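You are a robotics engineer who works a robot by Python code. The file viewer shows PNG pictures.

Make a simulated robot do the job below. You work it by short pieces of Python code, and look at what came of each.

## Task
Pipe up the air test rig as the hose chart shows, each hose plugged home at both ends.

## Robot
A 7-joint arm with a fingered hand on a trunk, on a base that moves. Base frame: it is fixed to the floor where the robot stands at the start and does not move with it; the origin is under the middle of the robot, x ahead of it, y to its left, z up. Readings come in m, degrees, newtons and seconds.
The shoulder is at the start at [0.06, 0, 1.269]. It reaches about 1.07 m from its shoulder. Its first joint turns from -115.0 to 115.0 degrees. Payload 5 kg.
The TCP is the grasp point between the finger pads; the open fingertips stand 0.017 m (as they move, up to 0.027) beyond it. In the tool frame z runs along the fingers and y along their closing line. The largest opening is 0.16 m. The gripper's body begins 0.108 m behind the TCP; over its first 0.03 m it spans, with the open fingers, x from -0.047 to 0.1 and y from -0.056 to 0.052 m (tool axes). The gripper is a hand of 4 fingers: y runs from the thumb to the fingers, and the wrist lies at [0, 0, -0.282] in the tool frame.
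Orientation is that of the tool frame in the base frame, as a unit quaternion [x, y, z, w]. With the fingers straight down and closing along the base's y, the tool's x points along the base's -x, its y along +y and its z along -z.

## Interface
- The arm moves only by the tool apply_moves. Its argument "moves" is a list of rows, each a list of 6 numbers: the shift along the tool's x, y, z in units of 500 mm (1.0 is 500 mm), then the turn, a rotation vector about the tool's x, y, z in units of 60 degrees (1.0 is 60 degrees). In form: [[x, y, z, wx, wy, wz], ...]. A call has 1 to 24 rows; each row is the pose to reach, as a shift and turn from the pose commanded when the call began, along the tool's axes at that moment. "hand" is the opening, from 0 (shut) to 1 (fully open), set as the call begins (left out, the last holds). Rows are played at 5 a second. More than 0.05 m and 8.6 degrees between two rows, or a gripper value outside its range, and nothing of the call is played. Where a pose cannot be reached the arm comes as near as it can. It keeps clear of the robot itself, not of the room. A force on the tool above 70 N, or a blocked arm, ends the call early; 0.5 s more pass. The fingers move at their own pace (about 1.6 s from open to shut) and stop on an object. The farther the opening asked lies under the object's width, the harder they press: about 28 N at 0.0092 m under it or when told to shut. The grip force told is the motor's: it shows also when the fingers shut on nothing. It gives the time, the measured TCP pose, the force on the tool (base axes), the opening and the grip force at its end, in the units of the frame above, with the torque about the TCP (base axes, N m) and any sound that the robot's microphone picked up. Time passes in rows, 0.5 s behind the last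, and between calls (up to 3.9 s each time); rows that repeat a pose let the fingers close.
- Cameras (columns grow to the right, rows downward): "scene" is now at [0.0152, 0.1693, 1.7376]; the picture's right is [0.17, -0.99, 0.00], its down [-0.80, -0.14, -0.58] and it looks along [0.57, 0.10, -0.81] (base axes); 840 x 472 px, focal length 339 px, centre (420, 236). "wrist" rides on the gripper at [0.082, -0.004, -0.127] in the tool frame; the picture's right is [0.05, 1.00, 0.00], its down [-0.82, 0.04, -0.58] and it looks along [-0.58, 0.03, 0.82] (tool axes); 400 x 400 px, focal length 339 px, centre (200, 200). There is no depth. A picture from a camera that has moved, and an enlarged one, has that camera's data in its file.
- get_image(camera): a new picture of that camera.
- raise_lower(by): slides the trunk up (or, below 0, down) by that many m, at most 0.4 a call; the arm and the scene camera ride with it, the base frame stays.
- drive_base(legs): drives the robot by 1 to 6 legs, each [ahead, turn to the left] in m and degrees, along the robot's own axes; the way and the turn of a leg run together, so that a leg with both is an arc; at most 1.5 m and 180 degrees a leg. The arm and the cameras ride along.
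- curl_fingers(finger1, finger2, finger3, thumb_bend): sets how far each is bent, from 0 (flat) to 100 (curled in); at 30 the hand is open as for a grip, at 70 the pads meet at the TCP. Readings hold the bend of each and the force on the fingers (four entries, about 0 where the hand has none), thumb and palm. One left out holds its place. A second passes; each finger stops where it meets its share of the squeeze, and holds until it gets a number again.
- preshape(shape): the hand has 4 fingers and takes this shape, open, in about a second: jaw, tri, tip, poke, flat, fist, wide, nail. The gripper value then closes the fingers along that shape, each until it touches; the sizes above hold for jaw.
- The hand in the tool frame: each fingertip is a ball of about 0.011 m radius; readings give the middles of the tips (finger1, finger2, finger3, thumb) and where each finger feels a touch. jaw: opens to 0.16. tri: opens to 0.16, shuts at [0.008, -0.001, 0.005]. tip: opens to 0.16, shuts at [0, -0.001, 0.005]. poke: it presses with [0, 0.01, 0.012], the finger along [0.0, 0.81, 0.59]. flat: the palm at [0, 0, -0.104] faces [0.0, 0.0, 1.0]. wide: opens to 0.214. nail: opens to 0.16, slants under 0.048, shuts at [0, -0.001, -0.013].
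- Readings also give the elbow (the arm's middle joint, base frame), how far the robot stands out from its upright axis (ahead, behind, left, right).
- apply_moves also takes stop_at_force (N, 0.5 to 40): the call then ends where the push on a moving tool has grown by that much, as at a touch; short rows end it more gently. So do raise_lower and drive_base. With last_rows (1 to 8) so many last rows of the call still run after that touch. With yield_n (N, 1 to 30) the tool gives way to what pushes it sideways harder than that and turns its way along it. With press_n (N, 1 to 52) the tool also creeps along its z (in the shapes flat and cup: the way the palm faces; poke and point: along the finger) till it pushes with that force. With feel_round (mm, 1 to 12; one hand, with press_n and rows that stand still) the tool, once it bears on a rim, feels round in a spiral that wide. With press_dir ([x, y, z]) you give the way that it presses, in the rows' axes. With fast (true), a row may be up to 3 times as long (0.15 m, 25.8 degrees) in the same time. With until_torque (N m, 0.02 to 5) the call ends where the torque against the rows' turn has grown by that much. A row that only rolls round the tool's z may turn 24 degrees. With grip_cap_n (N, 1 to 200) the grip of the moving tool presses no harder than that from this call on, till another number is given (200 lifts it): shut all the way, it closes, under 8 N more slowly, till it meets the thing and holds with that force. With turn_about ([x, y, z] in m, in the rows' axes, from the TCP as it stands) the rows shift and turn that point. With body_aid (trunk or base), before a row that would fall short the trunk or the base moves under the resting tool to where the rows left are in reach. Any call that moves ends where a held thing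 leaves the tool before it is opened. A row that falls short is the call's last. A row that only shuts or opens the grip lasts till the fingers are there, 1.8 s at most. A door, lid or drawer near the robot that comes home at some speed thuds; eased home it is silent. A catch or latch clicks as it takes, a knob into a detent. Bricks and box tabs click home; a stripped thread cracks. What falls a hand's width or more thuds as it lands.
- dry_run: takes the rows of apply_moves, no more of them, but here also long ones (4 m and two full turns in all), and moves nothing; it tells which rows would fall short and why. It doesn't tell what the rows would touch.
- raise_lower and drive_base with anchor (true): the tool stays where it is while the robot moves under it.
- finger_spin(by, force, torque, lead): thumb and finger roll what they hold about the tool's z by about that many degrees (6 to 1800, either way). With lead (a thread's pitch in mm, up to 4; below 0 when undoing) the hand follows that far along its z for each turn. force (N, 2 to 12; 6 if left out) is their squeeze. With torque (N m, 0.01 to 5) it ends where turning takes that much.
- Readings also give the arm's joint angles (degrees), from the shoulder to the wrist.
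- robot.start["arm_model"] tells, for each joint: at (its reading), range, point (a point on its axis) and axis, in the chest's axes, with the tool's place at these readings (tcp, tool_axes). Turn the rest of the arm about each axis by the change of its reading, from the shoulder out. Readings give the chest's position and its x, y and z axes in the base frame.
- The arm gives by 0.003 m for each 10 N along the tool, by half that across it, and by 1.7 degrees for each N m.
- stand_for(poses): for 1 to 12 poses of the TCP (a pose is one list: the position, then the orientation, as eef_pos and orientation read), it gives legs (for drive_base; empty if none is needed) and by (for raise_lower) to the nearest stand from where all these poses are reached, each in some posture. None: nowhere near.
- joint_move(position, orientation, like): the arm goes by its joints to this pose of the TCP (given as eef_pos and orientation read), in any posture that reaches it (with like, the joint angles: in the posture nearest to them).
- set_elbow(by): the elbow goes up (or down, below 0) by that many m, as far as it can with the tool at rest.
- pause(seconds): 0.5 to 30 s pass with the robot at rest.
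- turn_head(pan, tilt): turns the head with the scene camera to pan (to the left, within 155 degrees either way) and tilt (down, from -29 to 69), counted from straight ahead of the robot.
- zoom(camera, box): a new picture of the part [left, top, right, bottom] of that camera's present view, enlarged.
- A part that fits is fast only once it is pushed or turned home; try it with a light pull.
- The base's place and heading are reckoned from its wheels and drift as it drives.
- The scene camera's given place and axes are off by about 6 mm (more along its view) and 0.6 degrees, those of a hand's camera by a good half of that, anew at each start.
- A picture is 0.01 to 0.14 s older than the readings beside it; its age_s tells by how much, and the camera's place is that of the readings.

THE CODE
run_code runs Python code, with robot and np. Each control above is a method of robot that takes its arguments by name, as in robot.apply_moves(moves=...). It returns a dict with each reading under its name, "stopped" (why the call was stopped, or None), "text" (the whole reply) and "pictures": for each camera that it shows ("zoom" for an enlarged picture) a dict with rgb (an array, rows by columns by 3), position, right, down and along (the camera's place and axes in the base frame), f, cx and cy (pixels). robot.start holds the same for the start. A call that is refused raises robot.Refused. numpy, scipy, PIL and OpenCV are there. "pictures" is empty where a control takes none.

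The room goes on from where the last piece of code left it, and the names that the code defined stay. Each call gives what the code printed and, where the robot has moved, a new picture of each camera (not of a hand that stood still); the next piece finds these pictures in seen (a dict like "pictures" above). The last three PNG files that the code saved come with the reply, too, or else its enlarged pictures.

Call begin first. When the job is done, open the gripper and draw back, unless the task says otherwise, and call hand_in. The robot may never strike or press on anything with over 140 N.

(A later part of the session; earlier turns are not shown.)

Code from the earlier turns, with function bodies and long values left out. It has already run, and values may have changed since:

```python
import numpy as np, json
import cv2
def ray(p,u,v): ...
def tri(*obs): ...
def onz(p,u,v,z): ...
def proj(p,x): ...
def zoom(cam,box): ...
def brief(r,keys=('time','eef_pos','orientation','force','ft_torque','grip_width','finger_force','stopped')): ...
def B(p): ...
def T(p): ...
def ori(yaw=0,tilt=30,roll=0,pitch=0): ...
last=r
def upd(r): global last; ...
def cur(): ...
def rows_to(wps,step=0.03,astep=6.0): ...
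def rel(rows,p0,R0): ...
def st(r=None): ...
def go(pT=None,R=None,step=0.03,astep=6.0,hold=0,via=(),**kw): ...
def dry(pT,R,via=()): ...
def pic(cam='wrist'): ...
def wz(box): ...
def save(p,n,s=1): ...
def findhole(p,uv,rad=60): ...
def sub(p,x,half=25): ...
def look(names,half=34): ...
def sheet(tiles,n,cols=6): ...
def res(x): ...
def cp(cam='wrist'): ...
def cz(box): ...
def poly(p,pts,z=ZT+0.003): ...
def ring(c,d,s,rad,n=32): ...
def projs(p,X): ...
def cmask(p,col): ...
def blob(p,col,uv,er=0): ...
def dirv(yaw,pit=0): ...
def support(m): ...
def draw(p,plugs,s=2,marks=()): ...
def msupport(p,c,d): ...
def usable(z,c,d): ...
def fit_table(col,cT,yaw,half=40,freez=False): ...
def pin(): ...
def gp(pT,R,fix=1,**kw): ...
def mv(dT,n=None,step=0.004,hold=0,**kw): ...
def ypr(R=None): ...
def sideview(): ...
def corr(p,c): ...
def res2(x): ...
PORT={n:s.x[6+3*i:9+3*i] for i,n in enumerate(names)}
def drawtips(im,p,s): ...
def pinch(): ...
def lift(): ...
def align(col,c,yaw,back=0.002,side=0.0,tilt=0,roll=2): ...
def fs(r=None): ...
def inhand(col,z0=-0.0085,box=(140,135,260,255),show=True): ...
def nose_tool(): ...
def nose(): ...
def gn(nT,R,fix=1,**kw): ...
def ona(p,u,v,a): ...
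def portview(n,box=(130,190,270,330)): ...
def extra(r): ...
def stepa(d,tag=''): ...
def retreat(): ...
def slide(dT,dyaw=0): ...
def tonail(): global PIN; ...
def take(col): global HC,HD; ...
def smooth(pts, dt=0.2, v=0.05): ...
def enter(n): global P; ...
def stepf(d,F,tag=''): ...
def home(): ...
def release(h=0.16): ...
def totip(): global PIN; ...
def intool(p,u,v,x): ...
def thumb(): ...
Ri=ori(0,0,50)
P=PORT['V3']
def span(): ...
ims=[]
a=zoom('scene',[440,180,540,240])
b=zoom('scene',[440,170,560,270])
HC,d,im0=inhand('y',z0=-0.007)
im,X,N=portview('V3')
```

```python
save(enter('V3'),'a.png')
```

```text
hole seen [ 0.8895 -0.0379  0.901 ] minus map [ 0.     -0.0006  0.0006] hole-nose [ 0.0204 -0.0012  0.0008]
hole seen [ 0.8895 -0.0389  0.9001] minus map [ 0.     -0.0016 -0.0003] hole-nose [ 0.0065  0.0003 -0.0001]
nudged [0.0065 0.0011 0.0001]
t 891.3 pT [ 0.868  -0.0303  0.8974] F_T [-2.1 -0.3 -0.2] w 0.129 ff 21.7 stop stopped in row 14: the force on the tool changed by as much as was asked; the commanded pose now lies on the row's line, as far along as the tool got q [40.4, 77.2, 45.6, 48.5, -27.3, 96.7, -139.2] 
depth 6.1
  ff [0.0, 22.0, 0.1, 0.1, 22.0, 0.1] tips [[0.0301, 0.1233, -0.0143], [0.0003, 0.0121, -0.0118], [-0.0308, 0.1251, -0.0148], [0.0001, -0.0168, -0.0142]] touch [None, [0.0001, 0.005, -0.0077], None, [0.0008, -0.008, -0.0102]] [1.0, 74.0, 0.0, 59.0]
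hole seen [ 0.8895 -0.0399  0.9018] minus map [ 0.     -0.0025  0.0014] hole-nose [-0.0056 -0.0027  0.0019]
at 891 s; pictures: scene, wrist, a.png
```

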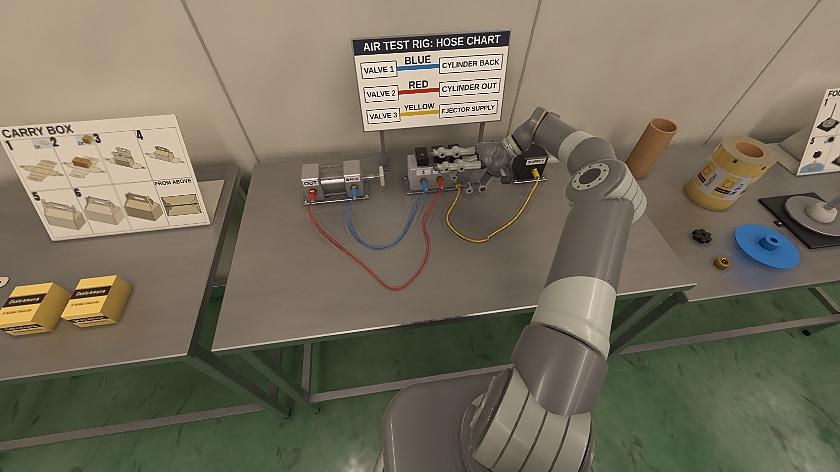

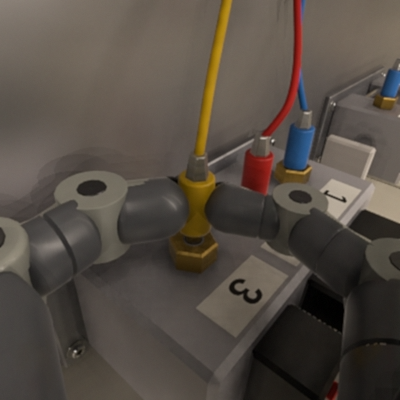

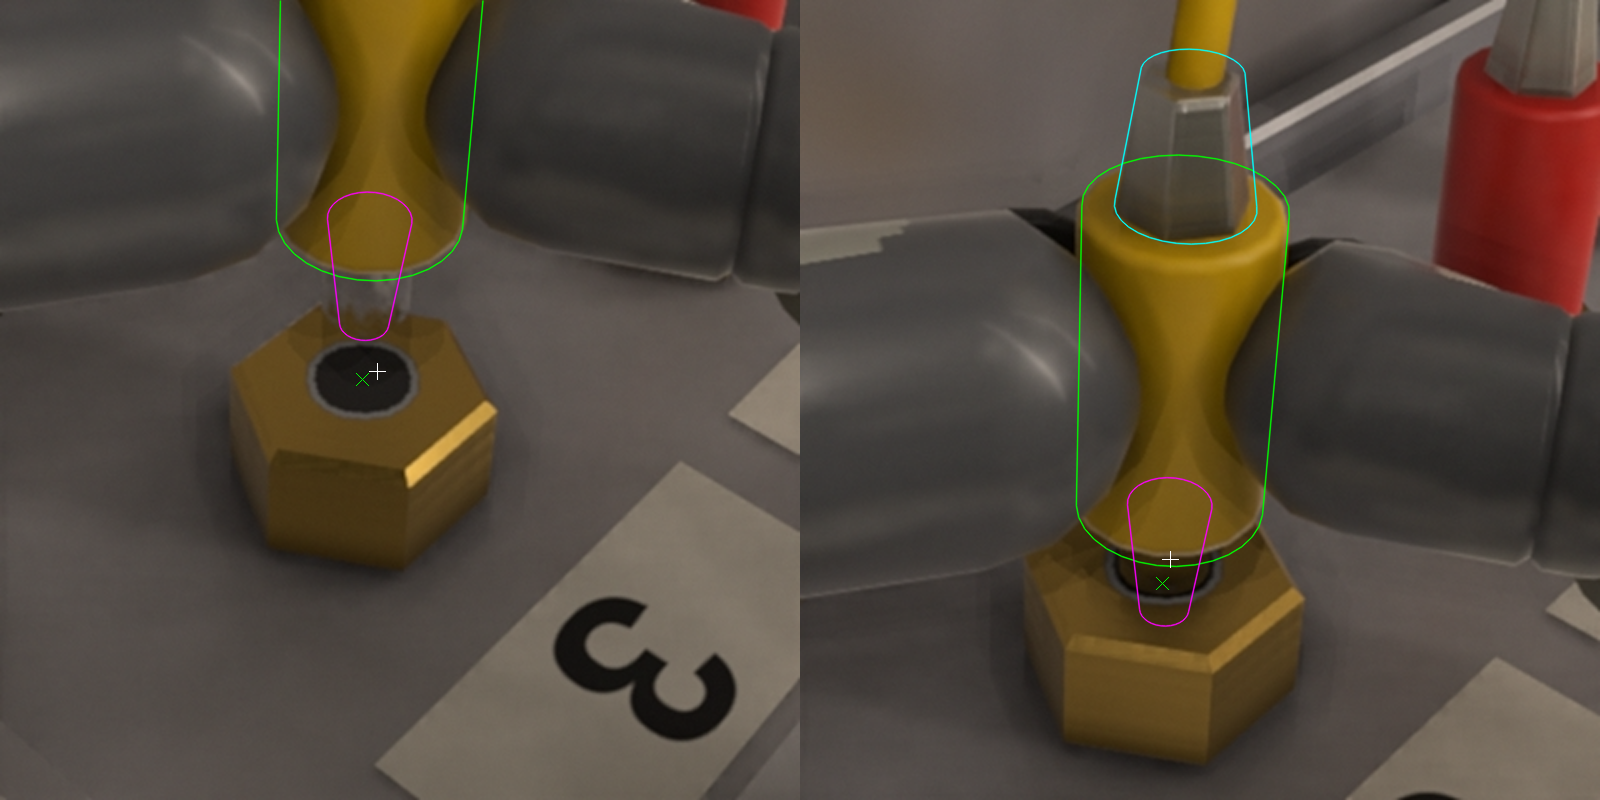

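```python
ok=home()
if ok:
    a=release(0.16);save(a,'a.png',1.5)
    go([0.78,-0.07,1.0],ori(0,5,0),step=0.02,hold=2)
else:
    im,_,_=portview('V3',(130,140,270,280));save(im,'a.png');fs()
```

```text
push depth 6.0 [-1.5 -1.3 -0.2] [0.0, 21.9, 0.0, 0.0, 22.5, 0.0] []
push depth 6.1 [-4.4 -2.   0.1] [0.1, 22.1, 0.0, 0.0, 22.8, 0.1] []
push depth 6.6 [-6.1 -1.4  0.3] [0.1, 22.3, 0.0, 0.0, 22.4, 0.0] []
push depth 6.8 [-7.6 -0.9  0.5] [0.0, 22.2, 0.0, 0.1, 22.3, 0.0] []
push depth 8.0 [-9.8 -0.8  0.4] [0.0, 22.1, 0.0, 0.1, 22.4, 0.0] []
push depth 8.5 [-11.1  -1.2  -0. ] [0.0, 21.8, 0.0, 0.0, 22.5, 0.0] []
push depth 8.3 [-13.3  -1.9   0.4] [0.0, 21.8, 0.1, 0.1, 22.6, 0.0] []
push depth 8.7 [-14.9  -1.9  -0.1] [0.1, 21.7, 0.0, 0.0, 22.6, 0.1] []
push depth 11.5 [-12.5  -1.7   0.7] [0.0, 22.8, 0.0, 0.1, 22.5, 0.1] []
push depth 11.9 [-11.9  -1.6  -0.5] [0.0, 22.4, 0.0, 0.0, 22.9, 0.1] ['heard: snap']
seat depth 13.9 [-11.3  -1.    0.8] [0.1, 22.5, 0.0, 0.0, 22.0, 0.0] []
seat depth 14.3 [-14.6  -0.9  -0.1] [0.0, 22.3, 0.1, 0.0, 22.2, 0.0] []
back depth 14.1 [-9.3 -0.5 -0.6] [0.0, 21.9, 0.0, 0.0, 22.1, 0.1] []
back depth 13.8 [-2.1 -0.9 -1.2] [0.0, 21.9, 0.0, 0.0, 22.1, 0.0] []
back depth 13.6 [ 2.8  0.8 -0.2] [0.0, 22.0, 0.0, 0.0, 21.2, 0.1] []
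back depth 13.5 [ 6.3  0.1 -0.4] [0.0, 21.9, 0.0, 0.1, 21.8, 0.0] []
ease depth 13.5 [ 3.2 -0.1 -0.4] [0.1, 21.8, 0.0, 0.0, 22.0, 0.0] []
ease depth 13.6 [ 0.8 -0.3  0. ] [0.0, 22.2, 0.1, 0.0, 21.7, 0.0] []
t 906.1 pT [ 0.8755 -0.0306  0.8976] F_T [ 0.1 -0.3  0. ] w 0.0258 ff 0.0 stop None q [38.8, 78.3, 45.2, 44.9, -28.0, 99.0, -140.0] 
  ff [0.0, 0.0, 0.0, 0.0, 0.0, 0.0] tips [[0.0303, 0.1241, -0.0155], [0.0002, 0.0237, -0.0118], [-0.0308, 0.1251, -0.0148], [0.0006, -0.0249, -0.0144]] touch None [2.0, 69.0, 1.0, 54.0]
t 908.5 pT [ 0.8652 -0.0638  0.927 ] F_T [-0.2 -0.7 -0.2] w 0.0258 ff 0.0 stop None q [40.8, 76.2, 44.6, 43.7, -29.7, 104.5, -143.1]
at 911 s; pictures: scene, wrist, a.png
```

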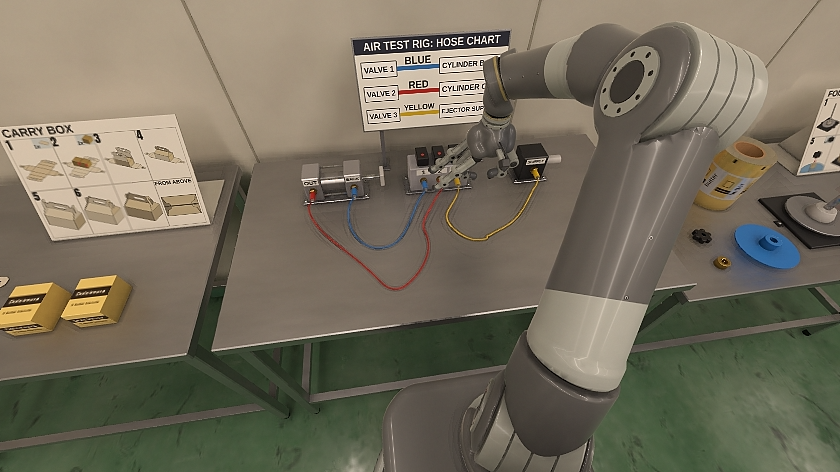

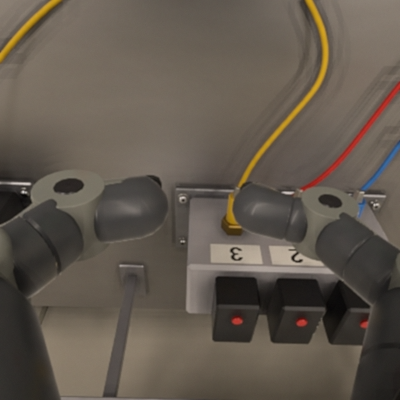

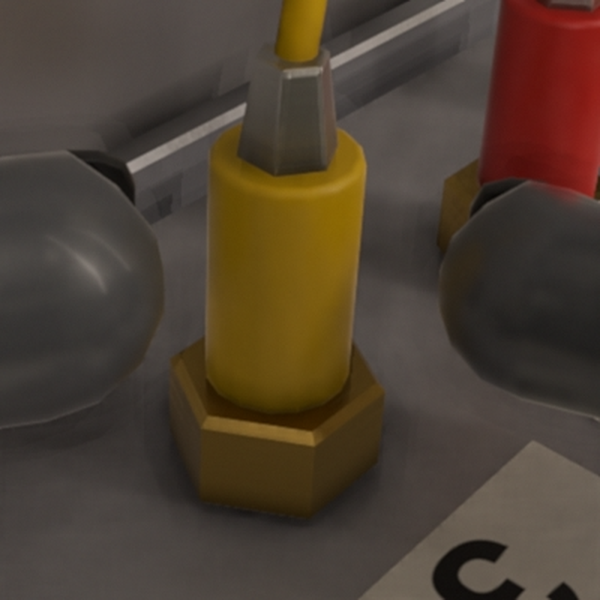

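```python
go([0.76,-0.1,1.06],ori(0,0,0),hand=1.0,hold=8)
tl=[]
for l0,ns in [(-0.287,['SUP']),(0.013,['V3','V2','V1']),(0.333,['BACK','OUT'])]:
    go([0.80,l0,1.05],ori(0,-10,0),hold=4);st()
    p=cp()
    for n in ns:
        uv=proj(p,B(PORT[n]-[0.012,0,0]));z=cz([uv[0]-34,uv[1]-34,uv[0]+34,uv[1]+34])
        im=z['rgb'].copy();cv2.putText(im,n,(8,28),0,0.9,(255,255,255),2);tl.append(im)
sheet(tl,'a.png',3)
```

```text
t 915.4 pT [ 0.7975 -0.2856  1.0518] F_T [ 0.3 -0.4  0.5] w 0.1594 ff 0.0 stop None q [33.1, 57.0, 19.4, 38.6, -59.2, 117.1, -150.5] 
t 918.3 pT [0.8005 0.0143 1.0476] F_T [-0.1  0.5  0.2] w 0.1594 ff 0.1 stop None q [20.6, 42.7, 31.4, 69.0, -51.0, 100.7, -111.7] 
t 921.4 pT [0.8009 0.3301 1.0509] F_T [ 0.1  0.5 -0.1] w 0.1594 ff 0.0 stop None q [-11.6, 54.2, 29.2, 46.5, -55.0, 113.0, -94.7]
at 921 s; pictures: scene, wrist, a.png
```

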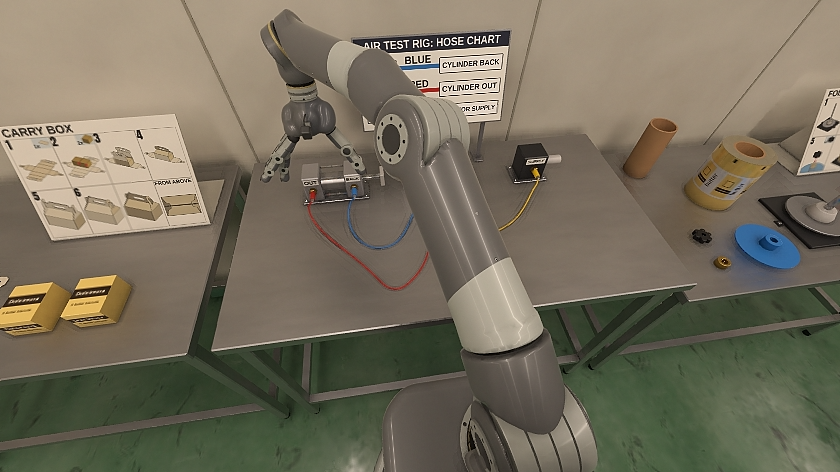

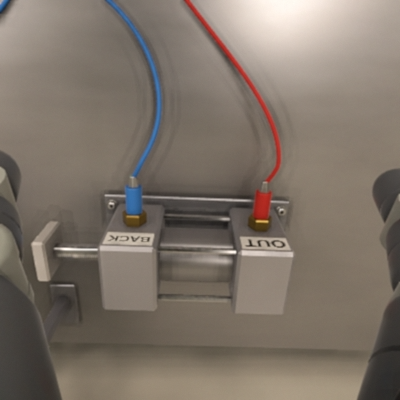

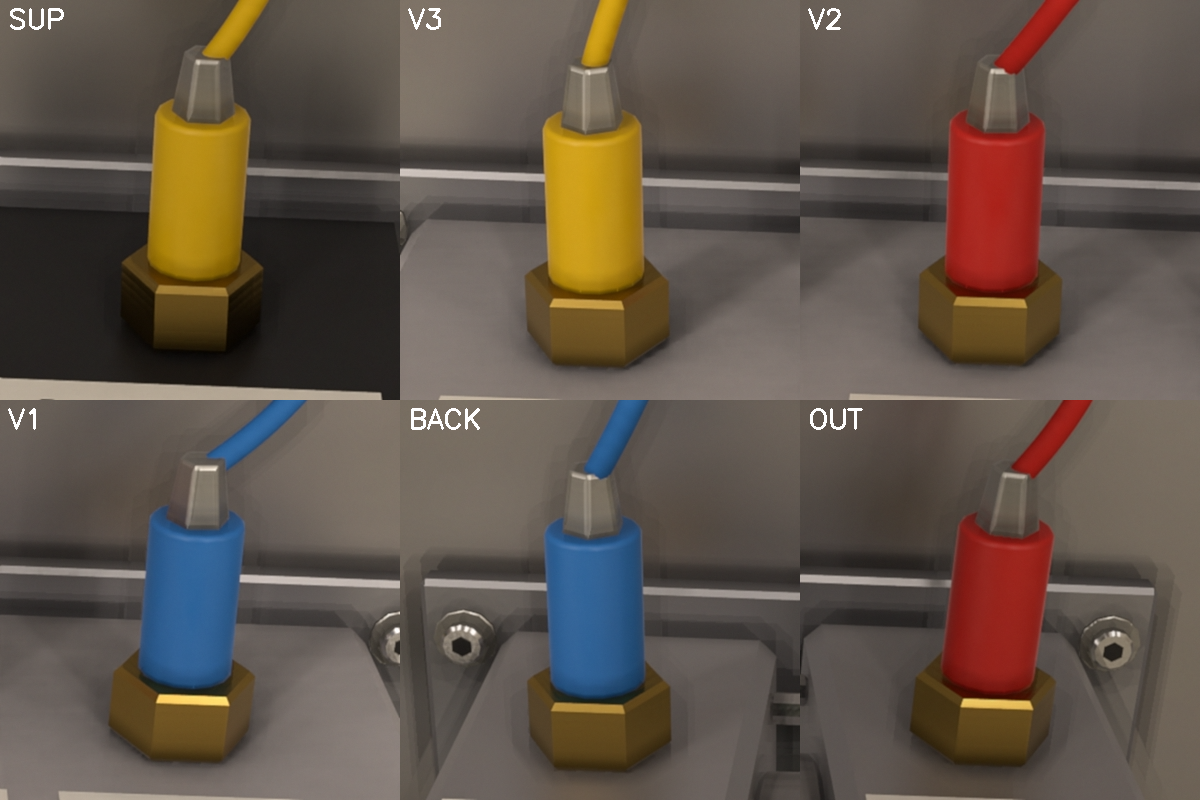

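```python
r = go([0.58,-0.2,1.18],ori(0,10,0),hold=2)
try:
    print(r['text'][:1200])
except Exception as e:
    print(r, e)
```

```text
time: 926.0
eef_pos: [0.6086, 0.0523, 1.1777]
orientation: [-0.207, 0.974, 0.021, 0.084]
force: [0.2, 0.0, 0.0]
mean force: [-0.04, -0.92, 0.12]
ft_torque: [0.02, 0.0, 0.02]
grip_width: 0.1594
finger_force: 0.1
shape: nail
bend: [2.0, 30.0, 1.0, 29.0]
finger forces: [0.0, 0.0, 0.1, 0.0, 0.0, 0.1]
fingertips: [[0.0303, 0.1241, -0.0155], [0.0011, 0.0911, 0.0067], [-0.0308, 0.1251, -0.0148], [0.0001, -0.0933, 0.0045]]
joint angles: [53.4, -1.2, 17.5, 107.4, -14.8, 77.9, -150.6]
elbow: [0.1856, 0.1146, 1.5266]
joints allow a turn about the tool's z of: [320.0, -20.0]
trunk travel left (down, up): [-0.747, 0.243]
robot x, y, heading: [0.098, 0.0892, 23.6]
stands out: [0.491, 0.302, 0.345, 0.352]
chest position: [0.0966, 0.0927, 1.1407]
chest axes: [[0.9154, 0.4026, -0.0002], [-0.4026, 0.9154, 0.0], [0.0002, 0.0001, 1.0]]
head pan, tilt: [-7.9, 52.1]
at 926 s; pictures: scene, wrist
```

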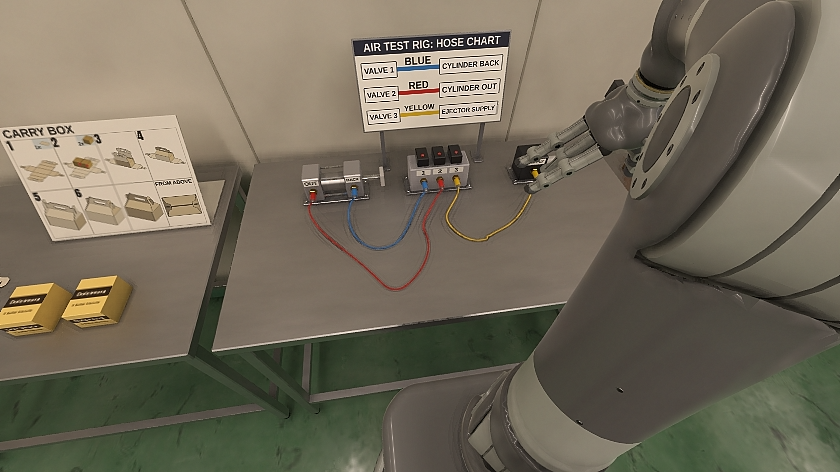

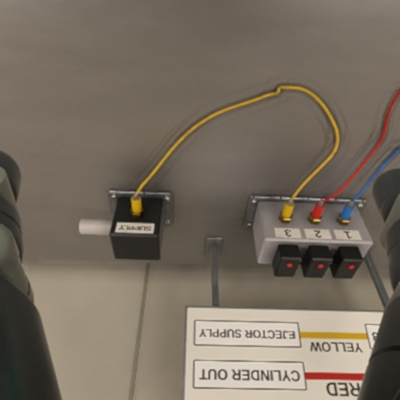

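```python
robot.pause(seconds=3)
z1 = robot.zoom(camera='scene', box=[290,130,490,242])
z2 = robot.zoom(camera='wrist', box=[90,60,400,280])
z3 = robot.zoom(camera='scene', box=[280,20,600,300])
```

```text
at 929 s; pictures: scene, wrist, 940_zoom.png, 941_zoom.png, 942_zoom.png
```

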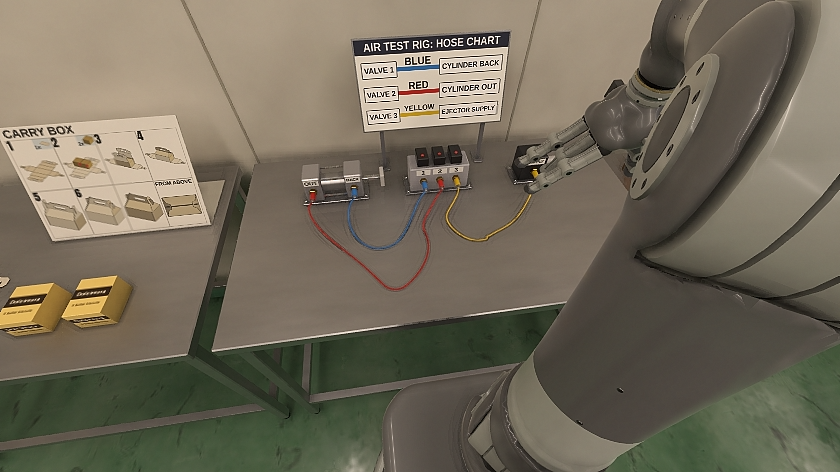

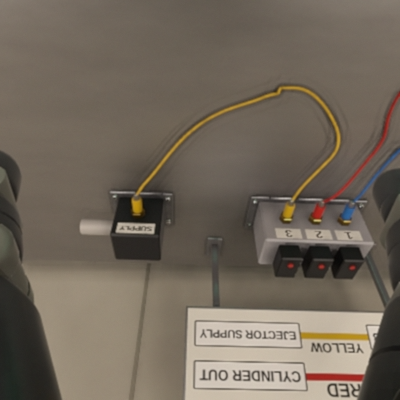

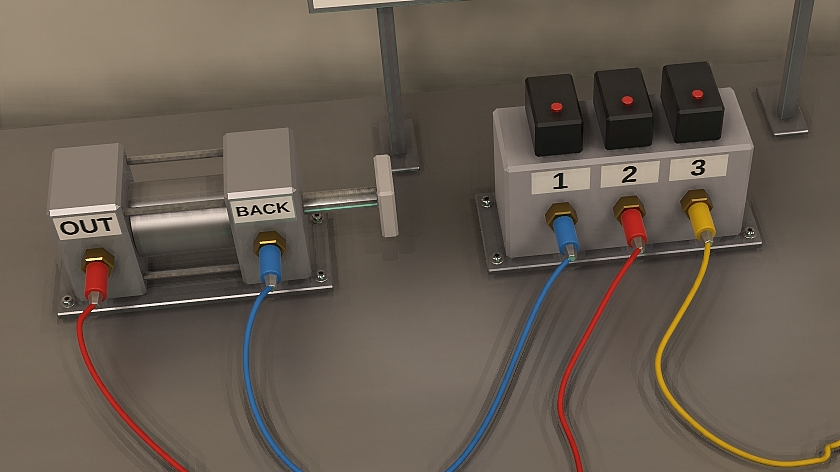

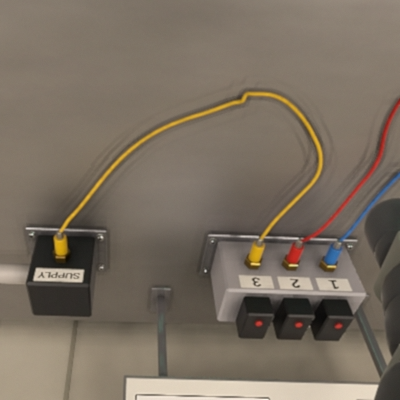

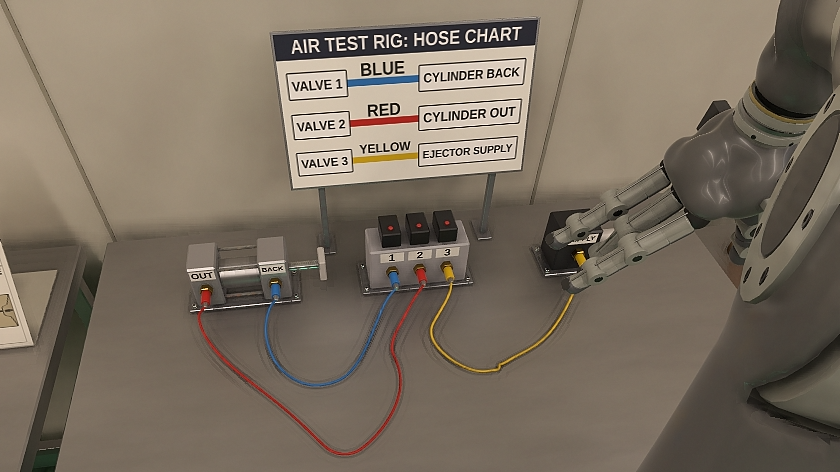

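Request:
hand_in()

```text
Handed in.
```

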